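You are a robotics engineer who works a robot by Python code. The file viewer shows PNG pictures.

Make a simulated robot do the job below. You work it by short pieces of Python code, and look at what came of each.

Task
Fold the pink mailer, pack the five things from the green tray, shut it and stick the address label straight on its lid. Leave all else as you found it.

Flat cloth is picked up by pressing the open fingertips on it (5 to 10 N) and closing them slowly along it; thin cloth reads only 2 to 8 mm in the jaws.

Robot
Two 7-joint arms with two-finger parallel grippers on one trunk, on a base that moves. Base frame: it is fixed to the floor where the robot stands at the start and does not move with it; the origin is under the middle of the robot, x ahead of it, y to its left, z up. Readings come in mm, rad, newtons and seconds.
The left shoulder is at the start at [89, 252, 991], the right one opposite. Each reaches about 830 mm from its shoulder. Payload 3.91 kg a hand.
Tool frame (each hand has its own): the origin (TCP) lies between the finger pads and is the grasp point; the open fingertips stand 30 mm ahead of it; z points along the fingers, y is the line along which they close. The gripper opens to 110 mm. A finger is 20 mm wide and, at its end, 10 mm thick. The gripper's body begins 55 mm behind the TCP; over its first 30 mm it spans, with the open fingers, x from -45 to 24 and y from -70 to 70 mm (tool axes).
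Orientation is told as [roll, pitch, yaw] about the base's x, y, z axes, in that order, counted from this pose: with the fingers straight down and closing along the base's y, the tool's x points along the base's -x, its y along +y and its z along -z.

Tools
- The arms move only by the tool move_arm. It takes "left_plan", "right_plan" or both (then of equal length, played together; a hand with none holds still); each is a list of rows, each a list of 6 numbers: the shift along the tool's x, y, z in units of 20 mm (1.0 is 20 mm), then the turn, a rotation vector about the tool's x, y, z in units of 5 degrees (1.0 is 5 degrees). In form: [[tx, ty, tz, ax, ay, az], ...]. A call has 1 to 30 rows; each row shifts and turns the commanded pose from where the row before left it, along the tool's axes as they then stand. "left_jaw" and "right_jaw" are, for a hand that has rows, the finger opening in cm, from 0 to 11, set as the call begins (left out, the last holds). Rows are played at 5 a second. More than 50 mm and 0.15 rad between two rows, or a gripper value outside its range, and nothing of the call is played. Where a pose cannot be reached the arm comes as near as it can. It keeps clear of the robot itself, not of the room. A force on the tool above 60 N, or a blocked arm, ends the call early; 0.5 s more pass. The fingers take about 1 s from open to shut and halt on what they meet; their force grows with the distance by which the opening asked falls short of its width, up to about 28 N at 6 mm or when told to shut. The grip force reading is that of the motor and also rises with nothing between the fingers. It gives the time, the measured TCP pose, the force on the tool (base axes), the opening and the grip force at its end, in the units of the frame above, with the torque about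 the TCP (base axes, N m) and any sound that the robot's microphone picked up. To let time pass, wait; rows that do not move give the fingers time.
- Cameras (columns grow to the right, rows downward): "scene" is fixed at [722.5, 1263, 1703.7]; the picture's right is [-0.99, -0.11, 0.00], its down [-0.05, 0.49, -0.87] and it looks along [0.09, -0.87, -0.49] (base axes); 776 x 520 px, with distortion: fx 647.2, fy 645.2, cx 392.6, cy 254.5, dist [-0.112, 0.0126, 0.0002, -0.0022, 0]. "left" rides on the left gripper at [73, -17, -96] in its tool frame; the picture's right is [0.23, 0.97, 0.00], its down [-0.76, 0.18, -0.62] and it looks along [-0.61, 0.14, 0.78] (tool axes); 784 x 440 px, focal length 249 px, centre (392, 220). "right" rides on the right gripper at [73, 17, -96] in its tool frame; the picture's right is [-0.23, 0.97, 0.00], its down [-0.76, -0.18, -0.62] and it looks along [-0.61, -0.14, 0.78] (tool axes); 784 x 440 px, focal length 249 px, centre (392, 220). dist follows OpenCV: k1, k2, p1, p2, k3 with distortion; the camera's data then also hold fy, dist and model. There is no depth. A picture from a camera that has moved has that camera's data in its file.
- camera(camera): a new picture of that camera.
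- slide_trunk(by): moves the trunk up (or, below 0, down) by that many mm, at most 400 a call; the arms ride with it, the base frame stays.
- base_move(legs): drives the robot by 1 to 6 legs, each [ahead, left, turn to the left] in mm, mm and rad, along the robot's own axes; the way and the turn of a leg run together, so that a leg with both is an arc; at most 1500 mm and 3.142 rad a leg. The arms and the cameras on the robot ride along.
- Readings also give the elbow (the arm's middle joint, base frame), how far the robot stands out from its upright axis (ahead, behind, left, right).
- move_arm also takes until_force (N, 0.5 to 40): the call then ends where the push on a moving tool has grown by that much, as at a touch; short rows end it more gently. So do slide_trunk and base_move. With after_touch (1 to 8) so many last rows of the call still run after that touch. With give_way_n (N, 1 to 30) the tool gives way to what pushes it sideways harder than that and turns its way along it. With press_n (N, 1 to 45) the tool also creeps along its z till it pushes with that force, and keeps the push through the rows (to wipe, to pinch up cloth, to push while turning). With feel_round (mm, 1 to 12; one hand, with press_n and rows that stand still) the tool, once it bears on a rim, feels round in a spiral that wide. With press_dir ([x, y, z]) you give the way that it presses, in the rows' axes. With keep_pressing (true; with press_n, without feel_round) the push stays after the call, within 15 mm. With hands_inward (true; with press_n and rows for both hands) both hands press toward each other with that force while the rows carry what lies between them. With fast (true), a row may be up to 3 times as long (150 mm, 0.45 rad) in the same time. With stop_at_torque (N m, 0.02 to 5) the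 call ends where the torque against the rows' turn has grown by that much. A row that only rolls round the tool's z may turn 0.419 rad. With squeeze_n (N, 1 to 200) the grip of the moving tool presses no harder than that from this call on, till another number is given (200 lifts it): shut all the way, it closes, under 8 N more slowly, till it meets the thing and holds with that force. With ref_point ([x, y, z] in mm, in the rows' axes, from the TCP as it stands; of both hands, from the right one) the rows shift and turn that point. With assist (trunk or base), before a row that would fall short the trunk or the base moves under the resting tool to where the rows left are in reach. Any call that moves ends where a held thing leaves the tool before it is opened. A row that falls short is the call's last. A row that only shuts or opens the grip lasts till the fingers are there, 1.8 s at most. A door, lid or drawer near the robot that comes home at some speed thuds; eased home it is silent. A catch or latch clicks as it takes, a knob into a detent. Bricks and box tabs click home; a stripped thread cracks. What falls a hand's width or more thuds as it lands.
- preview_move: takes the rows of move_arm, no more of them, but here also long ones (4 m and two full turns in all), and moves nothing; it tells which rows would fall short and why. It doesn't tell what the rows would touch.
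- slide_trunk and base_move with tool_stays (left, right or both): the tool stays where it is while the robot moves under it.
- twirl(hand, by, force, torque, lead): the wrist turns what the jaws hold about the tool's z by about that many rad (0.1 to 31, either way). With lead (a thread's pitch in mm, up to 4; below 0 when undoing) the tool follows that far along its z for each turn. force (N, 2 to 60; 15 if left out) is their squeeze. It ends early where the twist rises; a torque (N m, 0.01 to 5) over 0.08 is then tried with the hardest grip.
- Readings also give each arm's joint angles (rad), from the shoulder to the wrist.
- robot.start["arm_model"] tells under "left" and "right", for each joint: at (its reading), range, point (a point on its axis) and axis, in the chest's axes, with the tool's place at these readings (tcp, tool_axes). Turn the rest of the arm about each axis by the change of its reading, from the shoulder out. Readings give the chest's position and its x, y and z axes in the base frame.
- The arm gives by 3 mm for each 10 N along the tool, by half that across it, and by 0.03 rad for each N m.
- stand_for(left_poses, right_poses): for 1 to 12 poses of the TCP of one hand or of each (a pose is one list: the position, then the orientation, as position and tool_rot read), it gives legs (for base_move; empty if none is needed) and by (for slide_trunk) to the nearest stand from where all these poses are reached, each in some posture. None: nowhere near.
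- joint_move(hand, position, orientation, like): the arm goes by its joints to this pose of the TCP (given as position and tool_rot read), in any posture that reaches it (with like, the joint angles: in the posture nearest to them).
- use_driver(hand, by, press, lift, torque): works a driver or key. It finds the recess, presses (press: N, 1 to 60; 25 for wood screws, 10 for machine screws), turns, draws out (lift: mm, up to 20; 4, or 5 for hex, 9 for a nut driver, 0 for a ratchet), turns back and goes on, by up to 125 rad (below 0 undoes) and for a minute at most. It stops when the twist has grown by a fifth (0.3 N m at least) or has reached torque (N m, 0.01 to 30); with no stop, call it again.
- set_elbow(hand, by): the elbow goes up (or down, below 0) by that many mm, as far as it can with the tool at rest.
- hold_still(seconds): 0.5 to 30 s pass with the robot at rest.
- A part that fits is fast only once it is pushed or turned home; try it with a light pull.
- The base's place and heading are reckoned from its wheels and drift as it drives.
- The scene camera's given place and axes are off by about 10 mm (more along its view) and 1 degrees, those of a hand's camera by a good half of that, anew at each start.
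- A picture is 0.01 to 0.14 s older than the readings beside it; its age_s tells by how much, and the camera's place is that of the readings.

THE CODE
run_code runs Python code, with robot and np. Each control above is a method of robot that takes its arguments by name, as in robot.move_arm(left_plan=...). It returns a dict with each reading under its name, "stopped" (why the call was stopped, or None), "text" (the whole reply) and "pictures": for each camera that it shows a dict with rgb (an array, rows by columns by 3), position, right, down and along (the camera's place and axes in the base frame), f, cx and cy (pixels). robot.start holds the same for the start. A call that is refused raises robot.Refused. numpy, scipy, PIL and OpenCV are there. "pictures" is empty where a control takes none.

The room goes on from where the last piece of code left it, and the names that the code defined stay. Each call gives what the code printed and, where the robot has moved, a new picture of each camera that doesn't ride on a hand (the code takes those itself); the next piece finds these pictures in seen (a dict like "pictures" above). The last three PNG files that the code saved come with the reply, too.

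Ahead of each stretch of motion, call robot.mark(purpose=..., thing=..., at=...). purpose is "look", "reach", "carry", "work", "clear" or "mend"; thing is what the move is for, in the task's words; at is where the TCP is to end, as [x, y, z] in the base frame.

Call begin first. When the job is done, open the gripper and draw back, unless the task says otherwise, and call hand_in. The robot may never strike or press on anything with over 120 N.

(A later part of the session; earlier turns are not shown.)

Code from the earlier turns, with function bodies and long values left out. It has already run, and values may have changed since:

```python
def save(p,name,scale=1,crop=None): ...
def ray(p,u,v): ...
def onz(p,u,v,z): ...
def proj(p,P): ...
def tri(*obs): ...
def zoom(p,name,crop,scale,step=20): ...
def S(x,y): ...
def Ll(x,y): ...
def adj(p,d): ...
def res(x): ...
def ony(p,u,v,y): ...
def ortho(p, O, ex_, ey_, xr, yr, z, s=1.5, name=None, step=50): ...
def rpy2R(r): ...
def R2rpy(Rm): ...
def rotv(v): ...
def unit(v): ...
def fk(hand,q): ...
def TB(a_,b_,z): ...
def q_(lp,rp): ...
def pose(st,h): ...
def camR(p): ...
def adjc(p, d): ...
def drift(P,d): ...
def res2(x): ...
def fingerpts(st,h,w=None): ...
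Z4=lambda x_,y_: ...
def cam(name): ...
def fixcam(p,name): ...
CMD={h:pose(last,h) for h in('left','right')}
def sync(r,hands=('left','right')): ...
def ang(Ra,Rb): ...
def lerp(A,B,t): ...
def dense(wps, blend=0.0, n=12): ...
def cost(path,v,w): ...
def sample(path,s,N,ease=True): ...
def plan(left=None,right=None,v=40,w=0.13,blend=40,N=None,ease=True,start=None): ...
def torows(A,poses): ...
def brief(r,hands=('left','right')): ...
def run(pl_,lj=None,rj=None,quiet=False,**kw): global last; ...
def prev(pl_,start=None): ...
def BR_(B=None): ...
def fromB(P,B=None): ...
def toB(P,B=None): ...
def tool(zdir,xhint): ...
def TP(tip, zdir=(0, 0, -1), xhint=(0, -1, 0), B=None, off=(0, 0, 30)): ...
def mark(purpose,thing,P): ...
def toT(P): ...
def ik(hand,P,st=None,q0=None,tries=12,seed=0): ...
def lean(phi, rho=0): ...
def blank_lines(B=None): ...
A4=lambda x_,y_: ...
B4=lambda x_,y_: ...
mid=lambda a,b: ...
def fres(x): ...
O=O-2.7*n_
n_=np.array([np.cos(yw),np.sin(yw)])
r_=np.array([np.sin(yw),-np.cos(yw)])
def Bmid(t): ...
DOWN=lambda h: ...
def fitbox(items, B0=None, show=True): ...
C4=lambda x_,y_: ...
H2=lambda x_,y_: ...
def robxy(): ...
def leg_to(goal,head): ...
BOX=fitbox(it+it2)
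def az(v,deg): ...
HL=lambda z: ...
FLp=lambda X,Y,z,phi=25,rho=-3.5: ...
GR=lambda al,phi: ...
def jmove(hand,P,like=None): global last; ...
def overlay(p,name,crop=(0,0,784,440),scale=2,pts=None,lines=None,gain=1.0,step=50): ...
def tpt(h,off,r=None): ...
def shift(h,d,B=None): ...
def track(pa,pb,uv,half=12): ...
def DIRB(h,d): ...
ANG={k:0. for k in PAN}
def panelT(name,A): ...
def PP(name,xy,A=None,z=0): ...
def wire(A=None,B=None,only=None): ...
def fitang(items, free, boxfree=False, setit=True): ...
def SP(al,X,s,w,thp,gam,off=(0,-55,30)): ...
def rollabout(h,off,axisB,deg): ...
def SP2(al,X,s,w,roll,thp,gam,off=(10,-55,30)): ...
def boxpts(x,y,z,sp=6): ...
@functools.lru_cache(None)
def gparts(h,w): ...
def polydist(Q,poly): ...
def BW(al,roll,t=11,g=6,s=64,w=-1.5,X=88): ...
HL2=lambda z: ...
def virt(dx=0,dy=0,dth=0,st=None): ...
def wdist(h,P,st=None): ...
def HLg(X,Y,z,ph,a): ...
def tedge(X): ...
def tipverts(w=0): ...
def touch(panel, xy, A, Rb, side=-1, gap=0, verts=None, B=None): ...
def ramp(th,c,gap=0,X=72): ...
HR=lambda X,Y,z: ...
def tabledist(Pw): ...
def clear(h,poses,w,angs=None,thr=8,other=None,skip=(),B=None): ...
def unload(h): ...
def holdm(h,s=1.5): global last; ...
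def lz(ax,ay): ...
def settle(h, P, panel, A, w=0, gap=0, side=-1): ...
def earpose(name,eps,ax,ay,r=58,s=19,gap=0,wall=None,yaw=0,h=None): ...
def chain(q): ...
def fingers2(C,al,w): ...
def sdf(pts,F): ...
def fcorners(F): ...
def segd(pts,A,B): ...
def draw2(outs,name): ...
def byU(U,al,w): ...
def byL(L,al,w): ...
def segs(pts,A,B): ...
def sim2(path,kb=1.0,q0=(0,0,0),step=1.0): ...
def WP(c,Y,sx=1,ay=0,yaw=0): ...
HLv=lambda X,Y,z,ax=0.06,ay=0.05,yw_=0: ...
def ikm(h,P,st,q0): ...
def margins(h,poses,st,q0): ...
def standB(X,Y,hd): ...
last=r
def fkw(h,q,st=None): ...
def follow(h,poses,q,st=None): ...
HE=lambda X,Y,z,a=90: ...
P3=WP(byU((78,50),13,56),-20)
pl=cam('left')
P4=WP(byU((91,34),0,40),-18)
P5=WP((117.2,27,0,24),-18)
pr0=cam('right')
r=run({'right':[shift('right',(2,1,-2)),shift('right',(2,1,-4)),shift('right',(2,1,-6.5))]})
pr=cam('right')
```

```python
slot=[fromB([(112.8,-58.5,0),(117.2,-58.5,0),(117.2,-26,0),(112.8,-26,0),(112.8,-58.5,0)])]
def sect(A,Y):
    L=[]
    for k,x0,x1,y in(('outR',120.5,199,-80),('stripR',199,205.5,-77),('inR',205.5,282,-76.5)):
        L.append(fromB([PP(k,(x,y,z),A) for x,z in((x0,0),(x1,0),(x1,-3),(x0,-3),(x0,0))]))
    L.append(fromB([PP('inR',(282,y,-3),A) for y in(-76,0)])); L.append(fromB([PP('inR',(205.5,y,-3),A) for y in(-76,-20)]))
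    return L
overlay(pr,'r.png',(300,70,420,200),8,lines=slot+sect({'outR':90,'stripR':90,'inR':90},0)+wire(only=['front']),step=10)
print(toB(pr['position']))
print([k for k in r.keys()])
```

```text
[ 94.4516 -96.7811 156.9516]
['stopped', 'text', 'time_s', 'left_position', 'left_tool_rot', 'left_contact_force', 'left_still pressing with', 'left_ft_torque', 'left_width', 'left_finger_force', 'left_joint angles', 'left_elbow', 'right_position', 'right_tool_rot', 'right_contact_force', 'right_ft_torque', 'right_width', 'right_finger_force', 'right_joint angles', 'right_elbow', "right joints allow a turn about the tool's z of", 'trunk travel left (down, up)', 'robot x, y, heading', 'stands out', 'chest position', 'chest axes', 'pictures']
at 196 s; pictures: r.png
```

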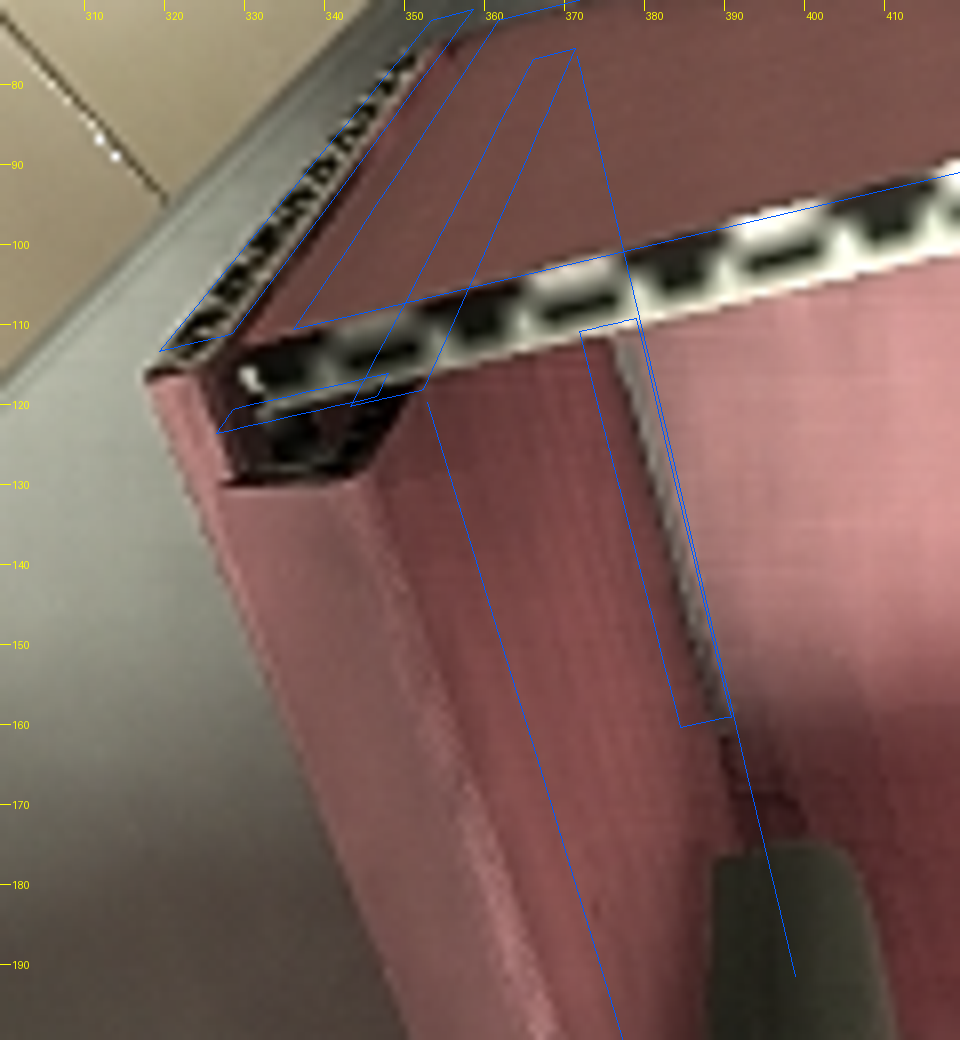

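```python
r=run({'right':[shift('right',(0.5,0.7,-2)),shift('right',(0.5,0.7,-5)),shift('right',(0.5,0.7,-8)),shift('right',(0.5,0.7,-10))]},rj=0,squeeze_n=15)
pr=cam('right'); overlay(pr,'r.png',(300,70,420,200),8,lines=slot+sect({'outR':90,'stripR':90,'inR':90},0)+wire(only=['front']),step=10)
```

```text
t 197.1 stopped: None
  left tip(box) [-118.9   -0.    72.1] err [ 1.7 -1.8 -0.3] 0.0 F(box) [-0.7  2.7 13.3] T [ 0.07  0.06 -0.03] w 70.6 0.1
  right tip(box) [119.4 -14.6  18.3] err [-0.4  1.7  7.8] 0.007 F(box) [ 2.4 -3.7 20.5] T [-0.09 -0.06  0.01] w 9.2 15.7
  > right joints allow a turn about the tool's z of: [1.745, -4.189]
at 197 s; pictures: scene, r.png
```

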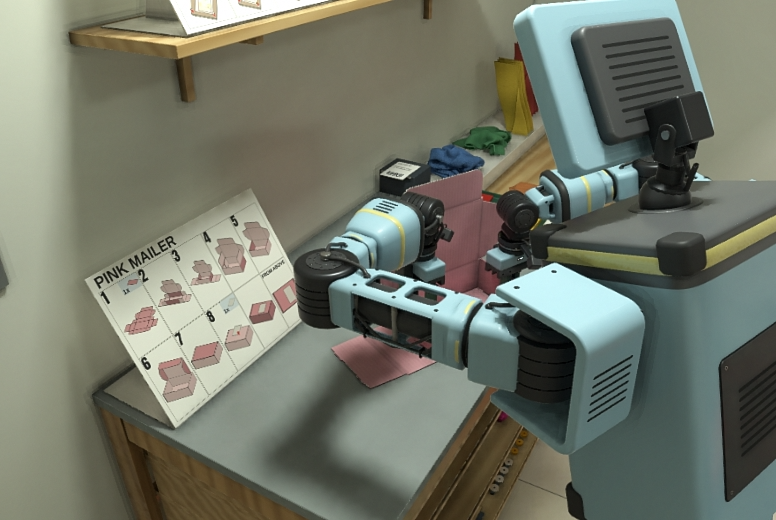

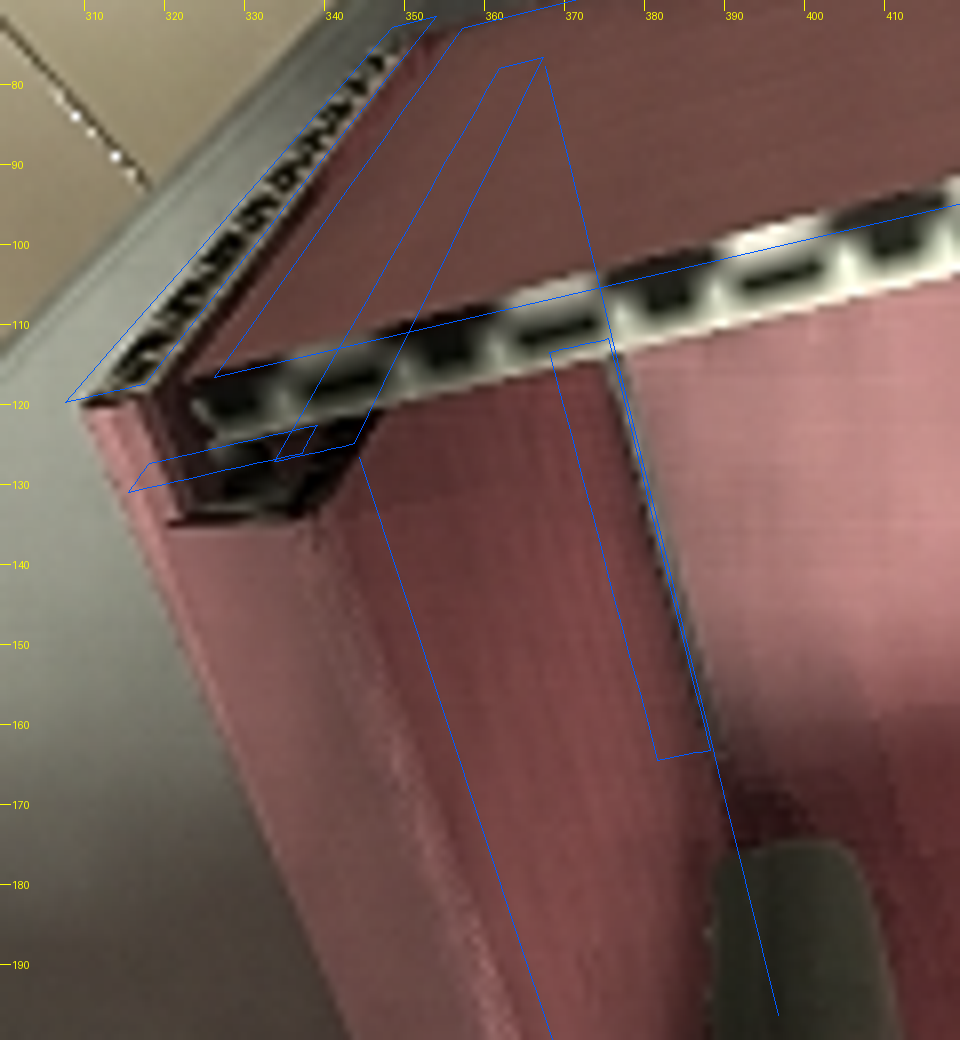

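```python
unload('right'); print(toB(CMD['right'][0]+30*CMD['right'][1][:,2]))
Pt=rollabout('right',(0,0,3),(1,0,0),24); print('tip',toB(Pt[0]+30*Pt[1][:,2]),'edge',toB(Pt[0]+Pt[1]@np.array([24,0,-55.])),'z',BR_().T@Pt[1][:,2])
p=plan(right=[Pt],w=0.1,ease=False); 
Pd=(Pt[0]+np.array([0,0,-9.]),Pt[1])
ANG.update(outR=90,stripR=90,inR=90)
clear('right',p['right']+[Pd],9,thr=12,skip=('outR','inR','efR','ebR')); prev({'right':p['right']+[Pd]})
```

```text
[118.881  -13.7822  11.1263]
tip [118.881   -2.8085  13.499 ] edge [118.9629 -59.543   81.1908] z [ 0.0007  0.4099 -0.9121]
   right f+tip/base 0.4 [0-5]; f+/stripR 0.0 [0-5]; f-tip/base 3.5 [0-5]; f-/stripR 0.8 [0-5]; body/stripR 0.0 [2-5]; f+tip/table 3.4 [5-5]; f-tip/table 3.4 [5-5] | n 6
6 rows: every row is in reach
at 197 s; pictures: scene
```

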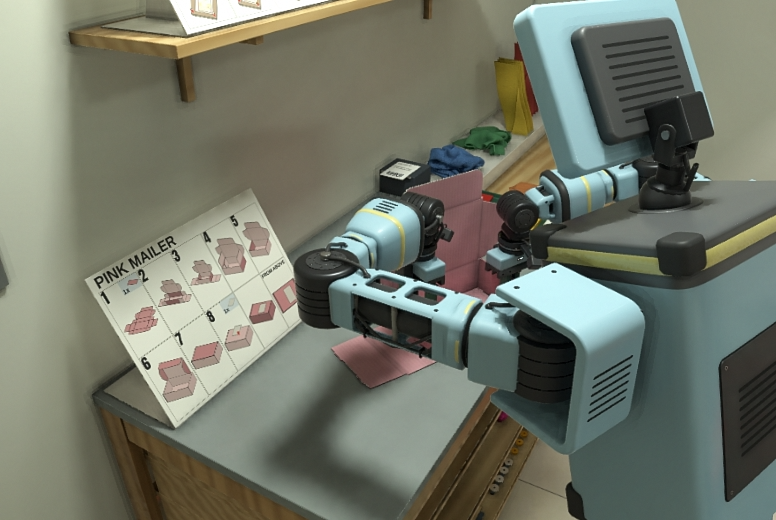

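```python
Pt=(Pt[0]+np.array([0,0,6.5])+BR_()@np.array([0.5,0,0]),Pt[1])
mark('work','pink mailer: press the right wall\'s top down',Pt)
r=run(plan(right=[Pt],w=0.1,ease=False),rj=0,squeeze_n=8)
print('edge',tpt('right',(24,0,-55)))
r=run({'right':[shift('right',(0,0,-d)) for d in(4,8,11,14,16)]},until_force=28)
print('edge',tpt('right',(24,0,-55)))
pr=cam('right'); overlay(pr,'r.png',(200,0,600,300),3.5)
```

```text
t 198.5 stopped: None
  left tip(box) [-120.5    0.8   73. ] err [ 0.2 -0.9  0.6] 0.003 F(box) [-1.6  0.1 14.6] T [ 0.12 -0.01  0.04] w 70.6 0.1
  right tip(box) [119.3  -4.6  18.6] err [-0.3 -1.5 -1.3] 0.01 F(box) [-1.6 -3.2 -1.5] T [-0.3  -0.01  0.15] w 9.1 8.9
  > right joints allow a turn about the tool's z of: [2.793, -4.887]
edge [118.9261 -60.6926  86.8414]
t 199.7 stopped: None
  left tip(box) [-119.     0.6   71. ] err [ 1.7 -1.1 -1.4] 0.005 F(box) [ 0.3  1.6 15.1] T [ 0.08 -0.04 -0.02] w 70.6 0.0
  right tip(box) [120.9  -3.   12.8] err [ 1.7 -0.3  8.7] 0.007 F(box) [ 3.6 -2.1 19.6] T [-0.19  0.17  0.33] w 9.6 10.2
  > right joints allow a turn about the tool's z of: [2.793, -4.887]
edge [121.4689 -60.0112  80.2222]
at 200 s; pictures: scene, r.png
```

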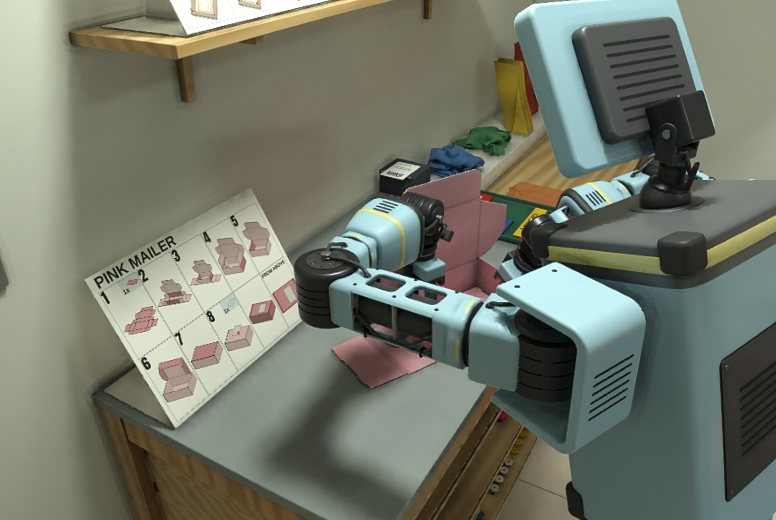

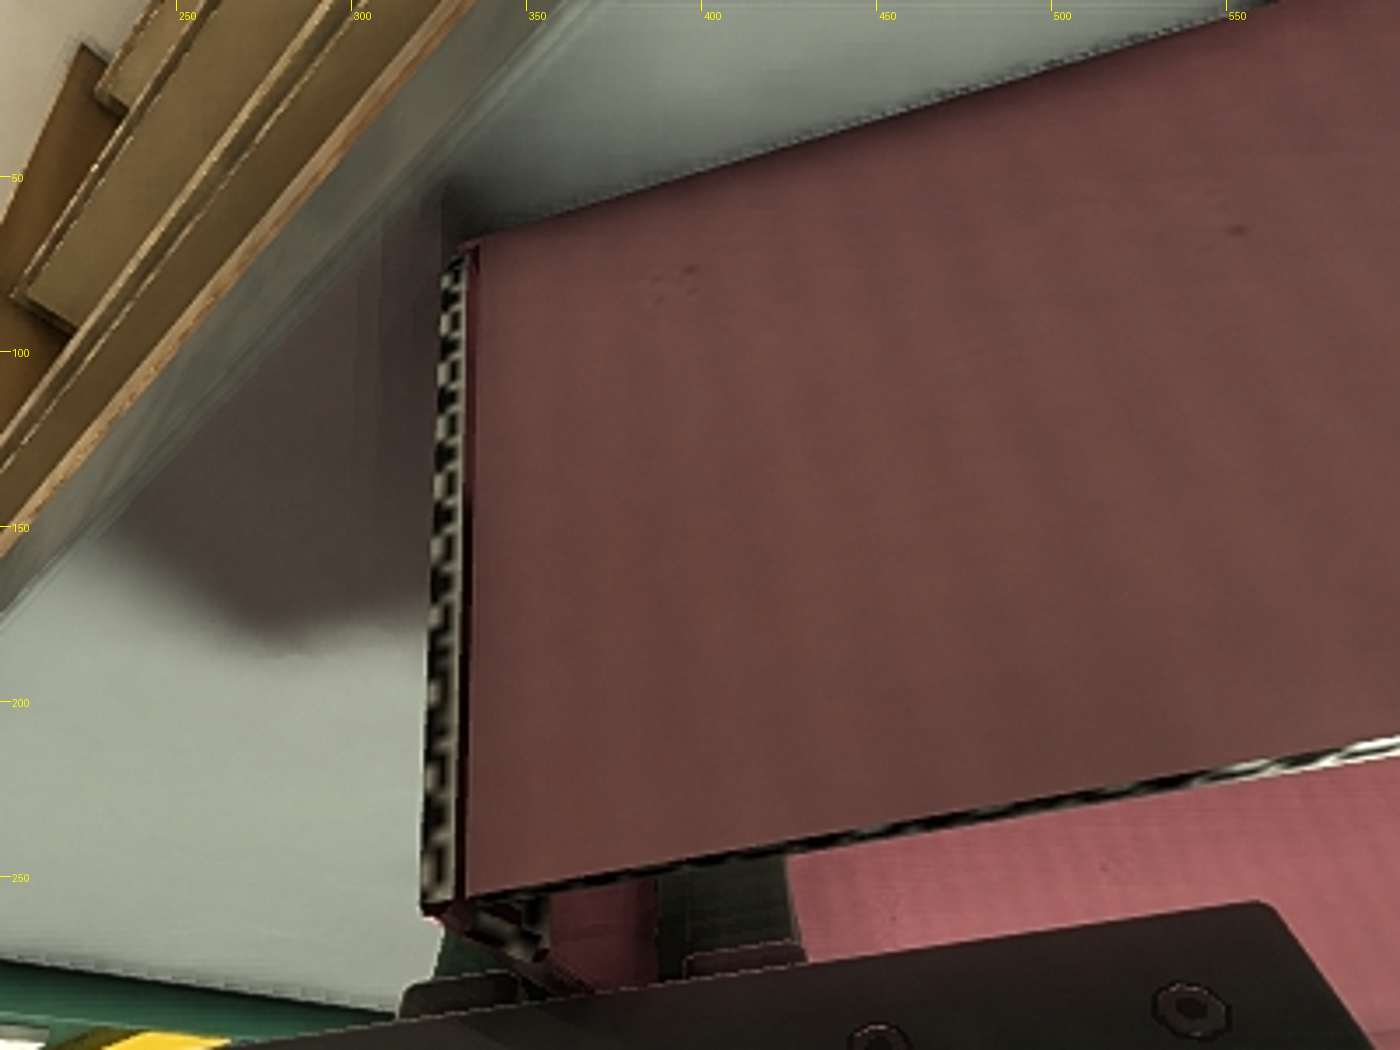

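```python
overlay(pr,'r.png',(300,230,400,300),12,lines=sect({'outR':90,'stripR':90,'inR':90},0)+wire(only=['front']),step=10,gain=1.8)
print(toB(pr['position']))
```

```text
[  95.8429 -131.4733   99.2768]
at 200 s; pictures: r.png
```

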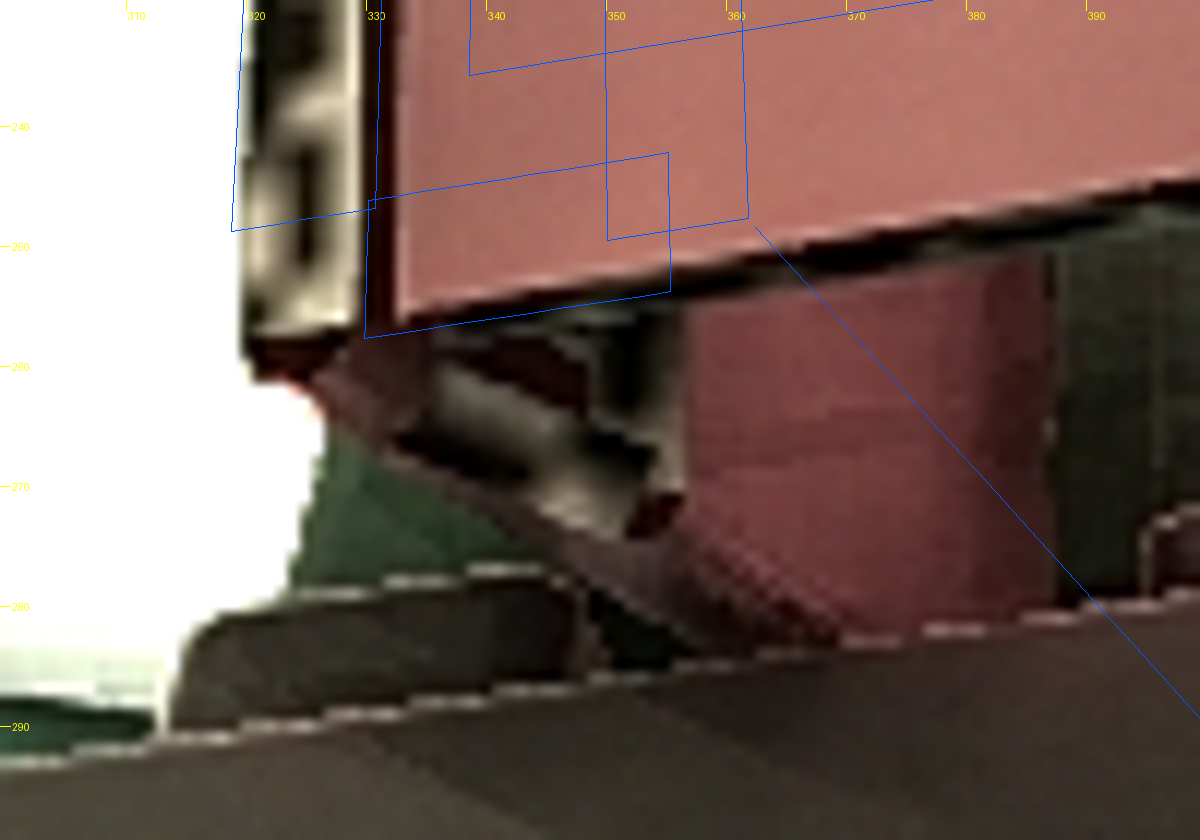

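```python
r=run({'right':[shift('right',(0.7,0,-d)) for d in(2,4,6,8)]},until_force=18)
print('edge',tpt('right',(24,0,-55)))
pr=cam('right'); overlay(pr,'r.png',(300,230,400,300),12,step=10,gain=1.8)
```

```text
t 201.1 stopped: None
  left tip(box) [-119.2    0.3   70.8] err [ 1.4 -1.4 -1.6] 0.004 F(box) [ 0.5  3.4 14. ] T [-0.04 -0.05 -0.01] w 69.6 0.1
  right tip(box) [119.8  -3.9   8.9] err [-0.3 -0.8 13. ] 0.012 F(box) [ 2.2 -3.9 29.4] T [-0.72  0.    0.12] w 9.6 8.9
  > right joints allow a turn about the tool's z of: [2.793, -5.061]
  > heard: click, click
edge [119.9827 -59.9044  77.231 ]
at 201 s; pictures: scene, r.png
```

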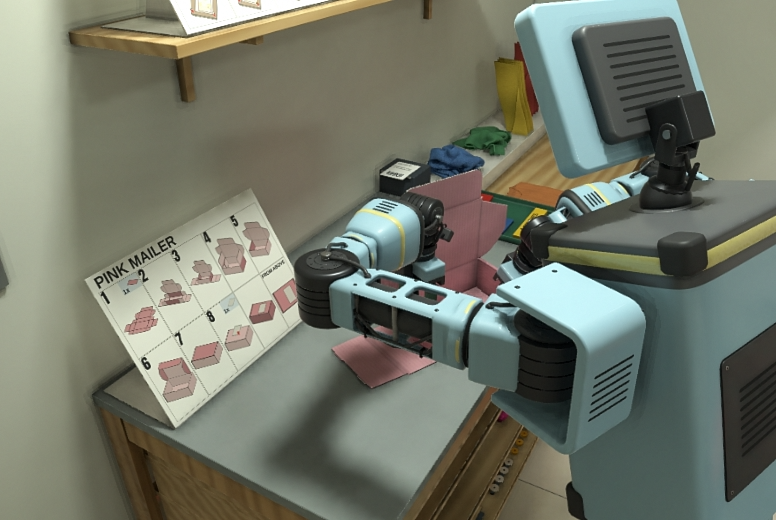

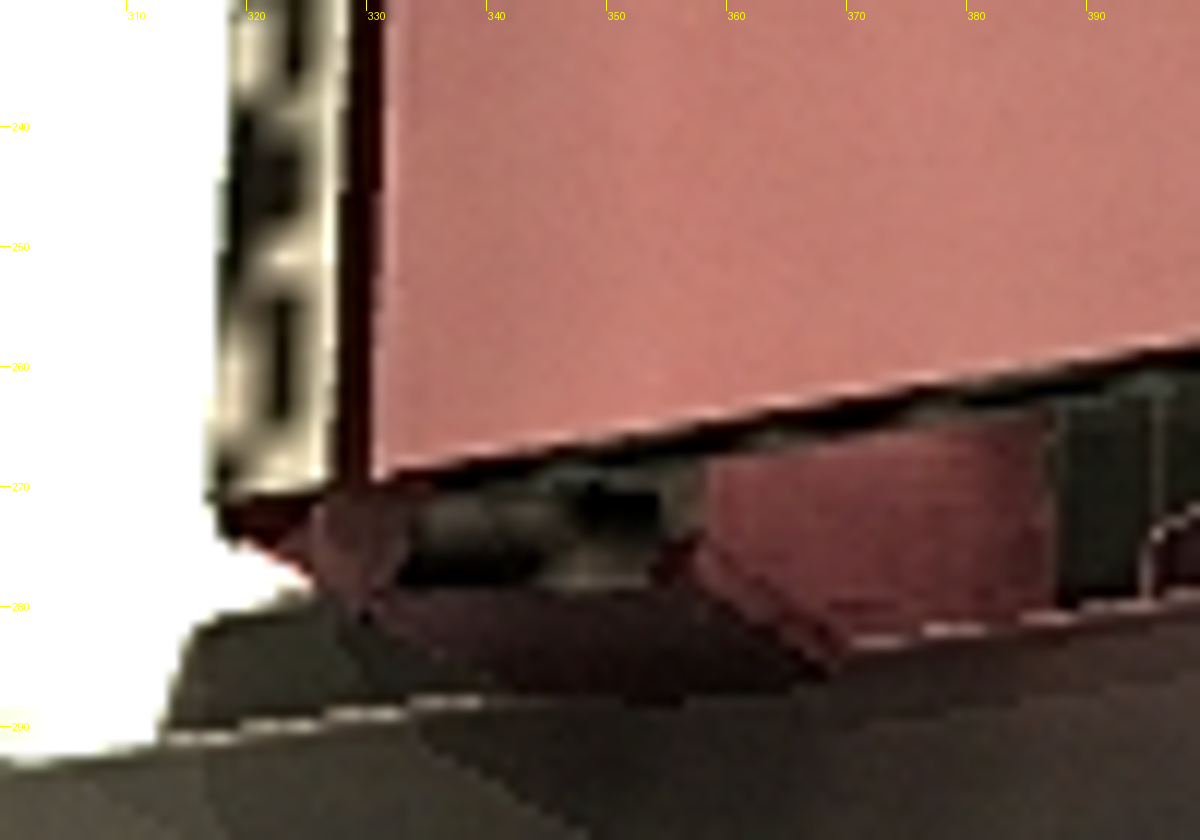

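```python
ANG.update(outR=90,stripR=90,inR=90,efR=90,ebR=90,front=90,back=90,efL=87,ebL=88)
def standdist(P,h,w):
    pts=P[0]+np.concatenate(list(gparts(h,w).values()))@P[1].T; b=(pts[:,:2]-O)@n_; a=(pts[:,:2]-O)@r_
    return np.hypot(np.maximum(425-b,0),np.maximum(a+228,0)).min().round()
pathL=[(262,7,47,0),(254,24,47,0),(243,45,47,0),byU((208,82),48,85),byU((172,115),50,85),byU((137,134),52,85),byU((108,138),53,85),byU((88,130),53,85),byU((74,112),49,85),byU((70,92),43,85),byU((72,72),30,72),byU((78,50),13,56),byU((91,34),0,40)]
outs=[sim2(pathL[:12],kb,q0=(13,3,3)) for kb in(0.2,0.4)]; draw2(outs,'sim.png')
YL=0
wLL=[WP(c,YL,-1) for c in pathL]
Lpre=WP((305,8,47,0),YL,-1)
unload('left')
wLa=[HE(-122,0,100),TP((-190,-5,105),lz(0.35,0.0),az((0,-1,0),50)),TP((-290,-3,55),lz(0.9,0.0),az((0,-1,0),8)),Lpre]
pa=plan(left=wLa,v=36,w=0.14,blend=25); n=len(pa['left'])
clear('left',pa['left'],np.clip(70-22*np.maximum(np.arange(n)-2,0),0,70),thr=12); prev({'left':pa['left']+wLL})
print([standdist(P,'left',0) for P in pa['left'][-4:]+wLL[:3]])
print([np.round(x,2).tolist() for x in follow('left',pa['left']+wLL,np.array(last['left_joint angles']))[::3]])
clear('left',wLL,[c[3] for c in pathL],thr=12,skip=('outL','stripL','inL','efL','ebL'),other=('right',pose(last,'right'),9))
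```

```text
left body/lid 8.5 [0-0]; body/dustL 4.4 [0-4]; f+tip/table 3.7 [14-14]; f-tip/table 11.0 [14-14] | n 15
28 rows: every row is in reach
[np.float64(63.0), np.float64(47.0), np.float64(33.0), np.float64(27.0), np.float64(46.0), np.float64(49.0), np.float64(54.0)]
[[1.87, 0.5, -1.57, 1.69, -1.63, 1.55, -0.39], [1.85, 0.7, -1.5, 1.8, -1.58, 1.45, -0.83], [1.77, 0.87, -1.42, 1.81, -1.47, 1.34, -1.38], [1.63, 1.03, -1.35, 1.77, -1.34, 1.19, -2.0], [1.45, 1.1, -1.26, 1.59, -1.09, 1.18, -2.73], [1.09, 0.95, -0.86, 1.5, -1.23, 1.25, -2.9], [1.15, 0.95, -0.85, 1.6, -1.23, 1.26, -2.77], [1.23, 0.81, -0.88, 1.73, -1.29, 1.18, -2.52], [1.29, 0.72, -1.01, 1.73, -1.5, 1.19, -2.37], [1.59, 0.45, -1.34, 1.65, -1.87, 1.67, -2.0]]
   left f+tip/table 2.7 [0-0]; f+/table 11.2 [0-0]; f-tip/table 10.0 [0-0] | n 13
at 201 s; pictures: scene, sim.png
```

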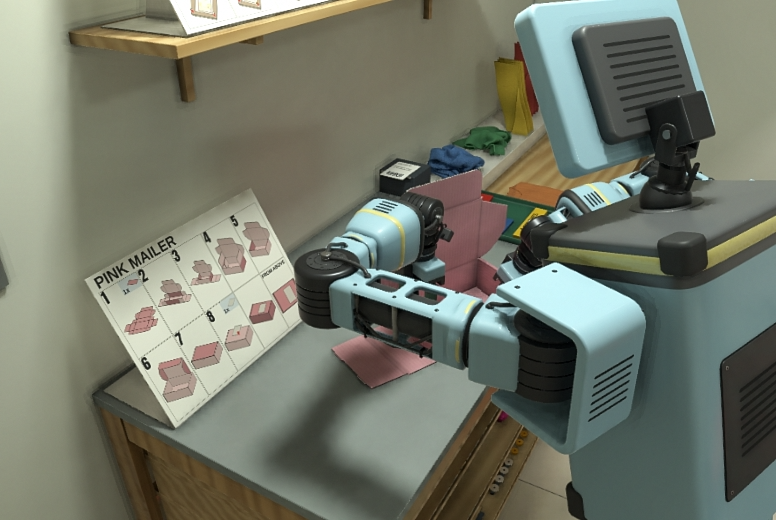

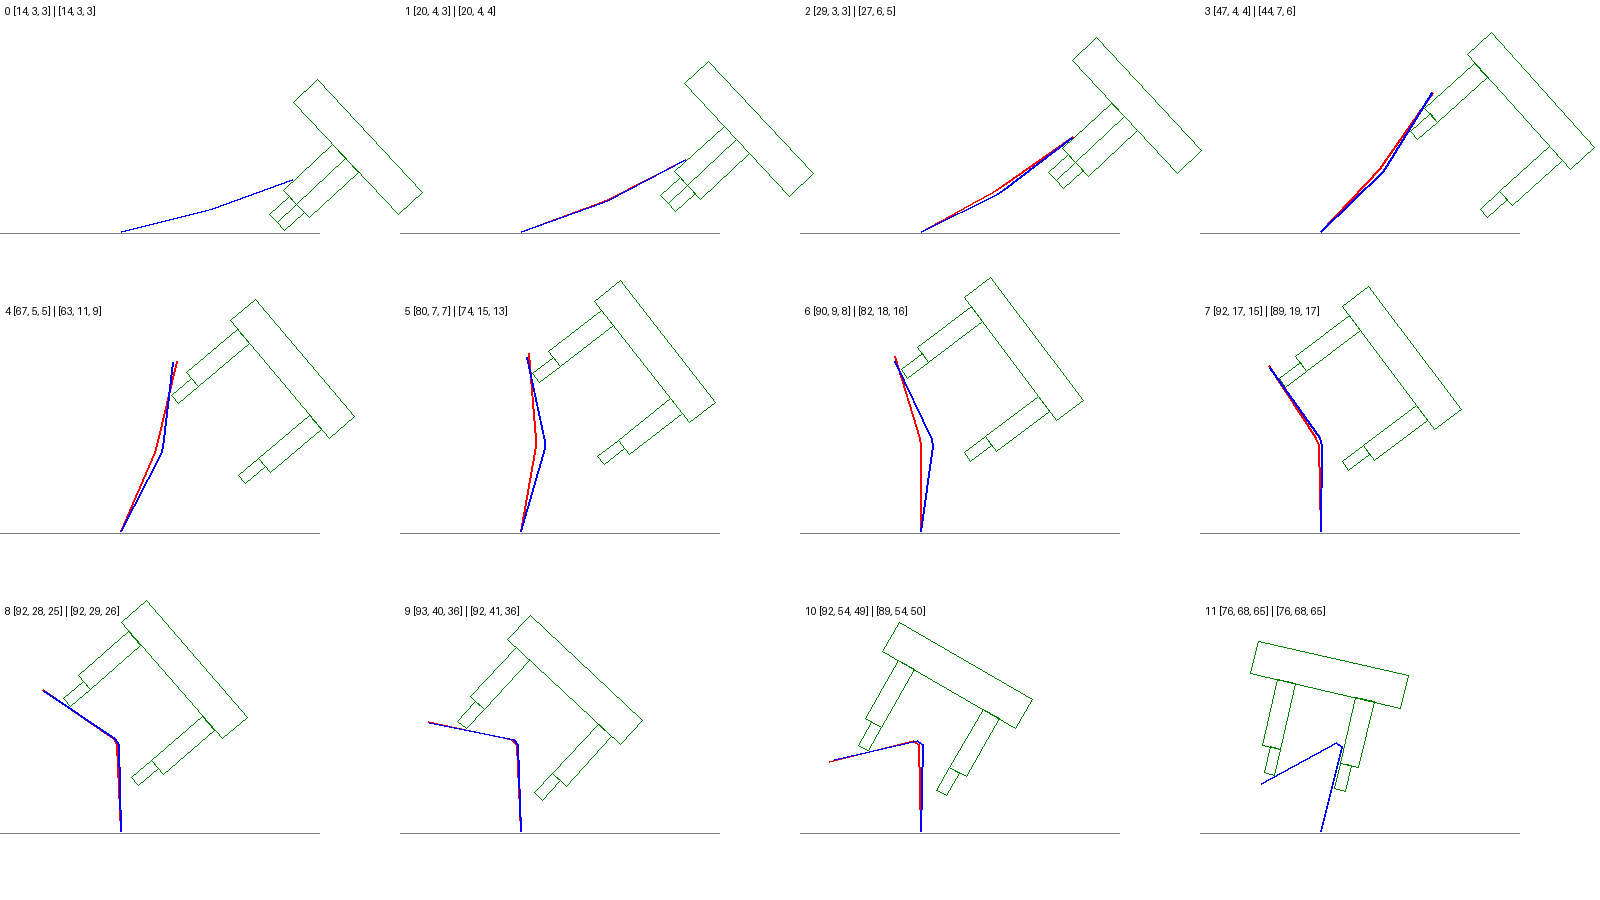

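```python
def tiltB(P,deg,X=122):
    Rz=rotv(BR_()@np.array([0,1.,0])*np.radians(deg)); c=fromB((X,0,-3)); return (c+Rz@(P[0]-c),Rz@P[1])
YL=-8
wLL=[WP(c,YL,-1) for c in pathL]; Lpre=WP((306,9,47,0),YL,-1)
R0=shift('right',(0,-0.5,11.5))
L1=HE(-124,-8,98)
wLa=[TP((-190,-22,105),lz(0.35,0.0),az((0,-1,0),50)),TP((-296,-12,55),lz(0.9,0.0),az((0,-1,0),8)),Lpre]
pa=plan(left=wLa,v=36,w=0.14,blend=25,start={'left':L1}); n=len(pa['left'])
clear('left',pa['left'],np.clip(70-22*np.arange(n),0,70),thr=12)
mark('clear','pink mailer: left ears',L1)
r=run({'left':plan(left=[HE(-119,1,84),L1],N=3,ease=False,blend=5)['left'],'right':[CMD['right'],R0,R0]},rj=0,squeeze_n=200)
print(r['left_finger_force'],r['right_finger_force'])
pl0=cam('left'); overlay(pl0,'l0.png',lines=wire())
mark('reach','pink mailer: left side wall',Lpre)
r=run({'left':pa['left']+[Lpre]*2,'right':[R0]*(n-2)+[tiltB(R0,d) for d in(1.5,4,6.5,8)]},lj=0)
pl=cam('left'); overlay(pl,'l.png',lines=[[tiltB((q,np.eye(3)),8)[0] for q in ln] for ln in wire()])
```

```text
left f+tip/table 4.7 [13-13] | n 14
t 202.7 stopped: None
Traceback (most recent call last):
  File "code13", line 97, in run
    if not quiet: brief(r)
                  ~~~~~^^^
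  File "code13", line 80, in brief
    p,Rm=pose(r,h); tp=p+30*Rm[:,2]
         ~~~~^^^^^
  File "code11", line 3, in pose
    def pose(st,h): return np.array(st[h+'_position'],float), rpy2R(st[h+'_tool_rot'])
                                                              ~~~~~^^^^^^^^^^^^^^^^^^^
  File "code6", line 3, in rpy2R
    def rpy2R(r): return Rot.from_euler('xyz',r).as_matrix()@R0
                         ~~~~~~~~~~~~~~~~~~~~~~~~~~~~~~~~~~~^~~
ValueError: setting an array element with a sequence. The requested array has an inhomogeneous shape after 2 dimensions. The detected shape was (2, 3) + inhomogeneous part.
at 203 s; pictures: scene
```

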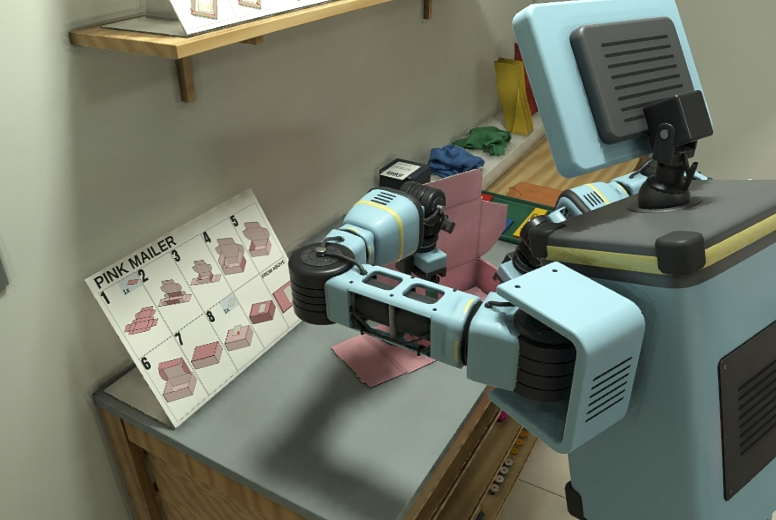

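```python
RH0=R0; R0=np.diag([-1.,1.,-1.])
brief(last); print(last['text'][-300:])
pl0=cam('left'); overlay(pl0,'l0.png',lines=wire())
```

```text
t 202.7 stopped: None
  left tip(box) [-124.1   -6.8   97. ] err [ 0.   1.4 -1. ] 0.006 F(box) [-0.7 -0.1 -0.7] T [-0.03  0.03  0.01] w 70.7 0.1
  right tip(box) [120.6  -4.2   7.1] err [ 0.4 -0.6 -0.3] 0.01 F(box) [ 0.4 -0.7  2.8] T [-0.32  0.1   0.  ] w 8.8 28.1
  > left joints allow a turn about the tool's z of: [2.618, -3.316]
  > right joints allow a turn about the tool's z of: [2.793, -4.887]
out the tool's z of: [2.793, -4.887]
trunk travel left (down, up): [-449.0, 65.0]
robot x, y, heading: [381.0, 506.5, -0.872]
stands out: [542.0, 280.0, 454.0, 489.0]
chest position: [397.6, 482.0, 1198.1]
chest axes: [[0.6015, -0.7163, -0.3536], [0.7658, 0.6431, -0.0001], [0.2275, -0.2707, 0.9354]]
at 203 s; pictures: l0.png
```

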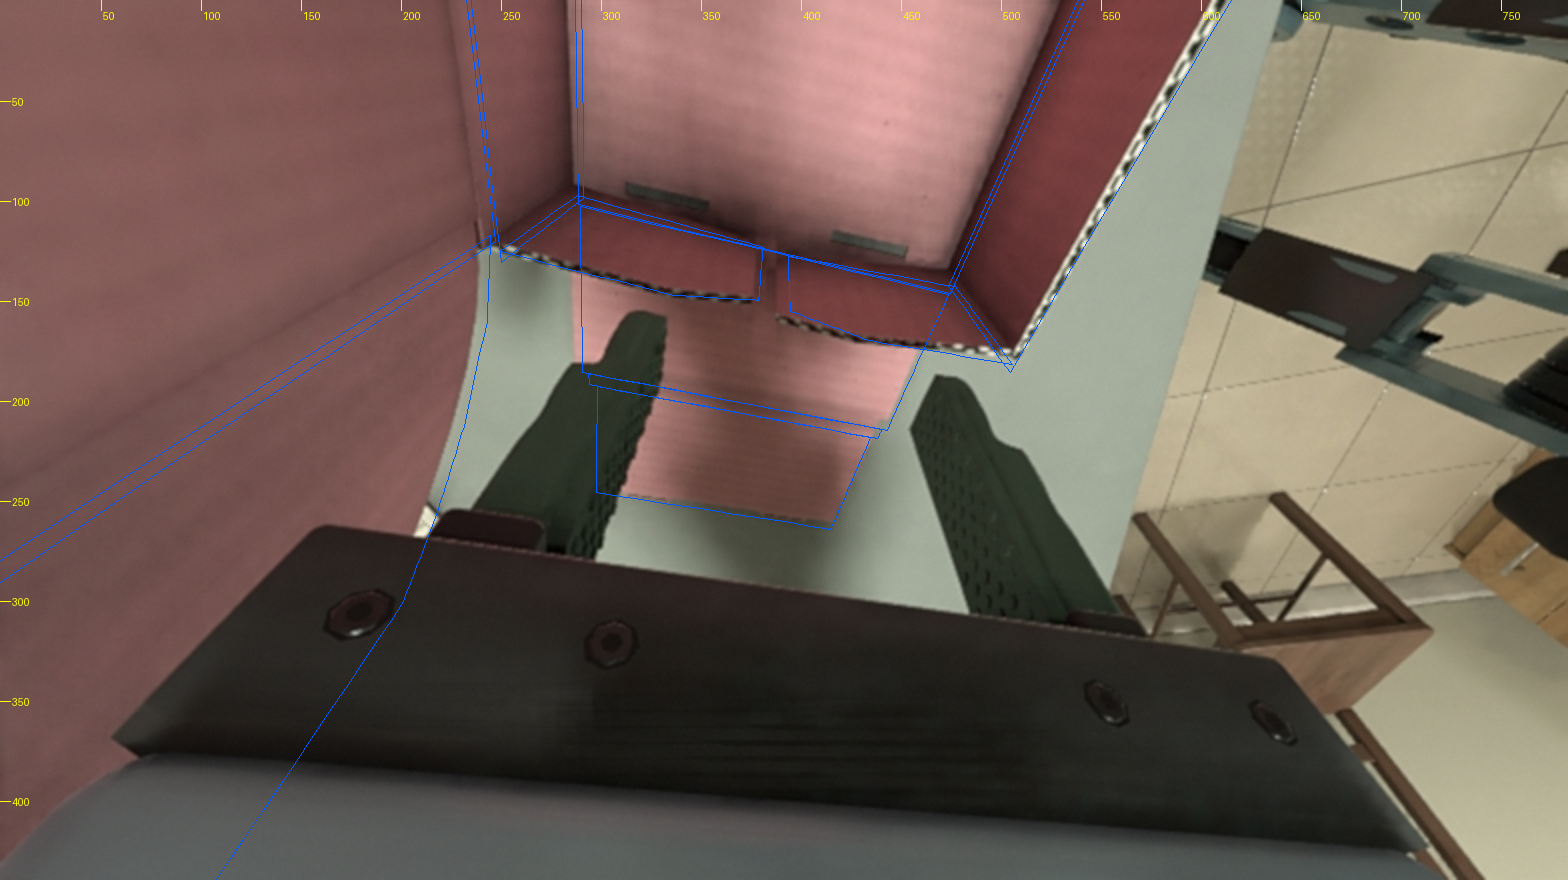

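```python
mark('reach','pink mailer: left side wall',Lpre)
r=run({'left':pa['left']+[Lpre]*2,'right':[RH0]*(n-2)+[tiltB(RH0,d) for d in(1.5,4,6.5,8)]},lj=0)
pl=cam('left'); overlay(pl,'l.png',lines=[[tiltB((q,np.eye(3)),8)[0] for q in ln] for ln in wire()])
print(r['left_joint angles'])
```

```text
t 206.9 stopped: None
  left tip(box) [-308.4   -5.2    5.8] err [-2.3  2.9 -3.1] 0.007 F(box) [ 1.5 -0.2  0. ] T [-0.02 -0.04  0.02] w 0.0 21.0
  right tip(box) [123.5  -3.1   8.2] err [1.7 0.6 0.7] 0.016 F(box) [-0.7  1.1  4.5] T [-0.37 -0.08 -0.04] w 8.8 27.7
  > left joints allow a turn about the tool's z of: [0.0, -6.283]
  > right joints allow a turn about the tool's z of: [2.793, -5.061]
[1.114, 1.031, -0.901, 1.457, -1.134, 1.278, -3.009]
at 207 s; pictures: scene, l.png
```

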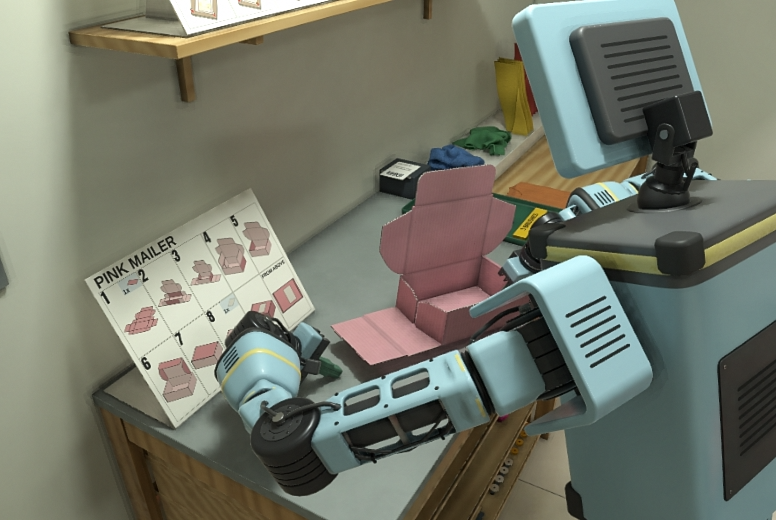

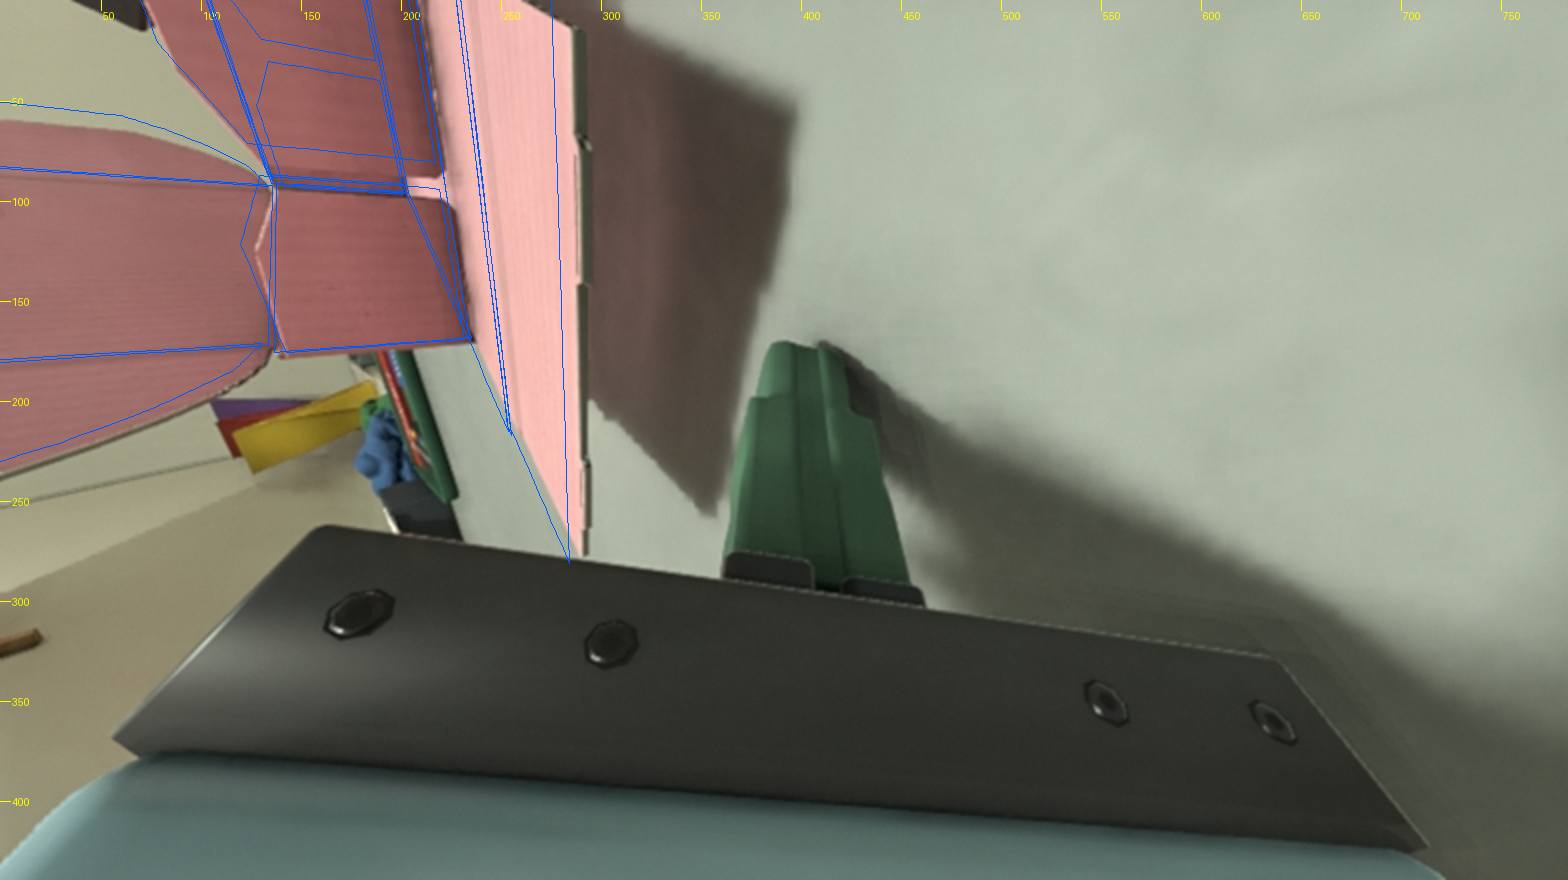

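```python
Lr=[WP(c,YL,-1) for c in[(292,11,47,0),(275,11,47,0),(263,11,47,0),(257,17,47,0),(252,27,47,0),(247,37,47,0),(243,45,47,0)]]
RHp=(RH0[0]+np.array([0,0,-4.]),RH0[1])
Rr=[tiltB(RH0,d) for d in(8,8,7,4.5,2,0.3)]+[RHp]
mark('work','pink mailer: left side wall',wLL[9])
r=run({'left':Lr,'right':Rr})
ANG.update(outL=29,stripL=3,inL=3)
pl=cam('left'); overlay(pl,'l.png',lines=wire())
```

```text
t 208.7 stopped: None
  left tip(box) [-244.    -6.9   44.3] err [-0.9  1.2 -0.6] 0.007 F(box) [-0.8 -0.4 -0.6] T [0.01 0.   0.  ] w 0.0 21.5
  right tip(box) [121.9  -4.2   8.8] err [ 1.7 -0.5  5.4] 0.016 F(box) [ 3.9  1.7 16.3] T [-0.78  0.03  0.12] w 8.8 27.8
  > left joints allow a turn about the tool's z of: [0.175, -5.934]
  > right joints allow a turn about the tool's z of: [2.793, -5.061]
at 209 s; pictures: scene, l.png
```

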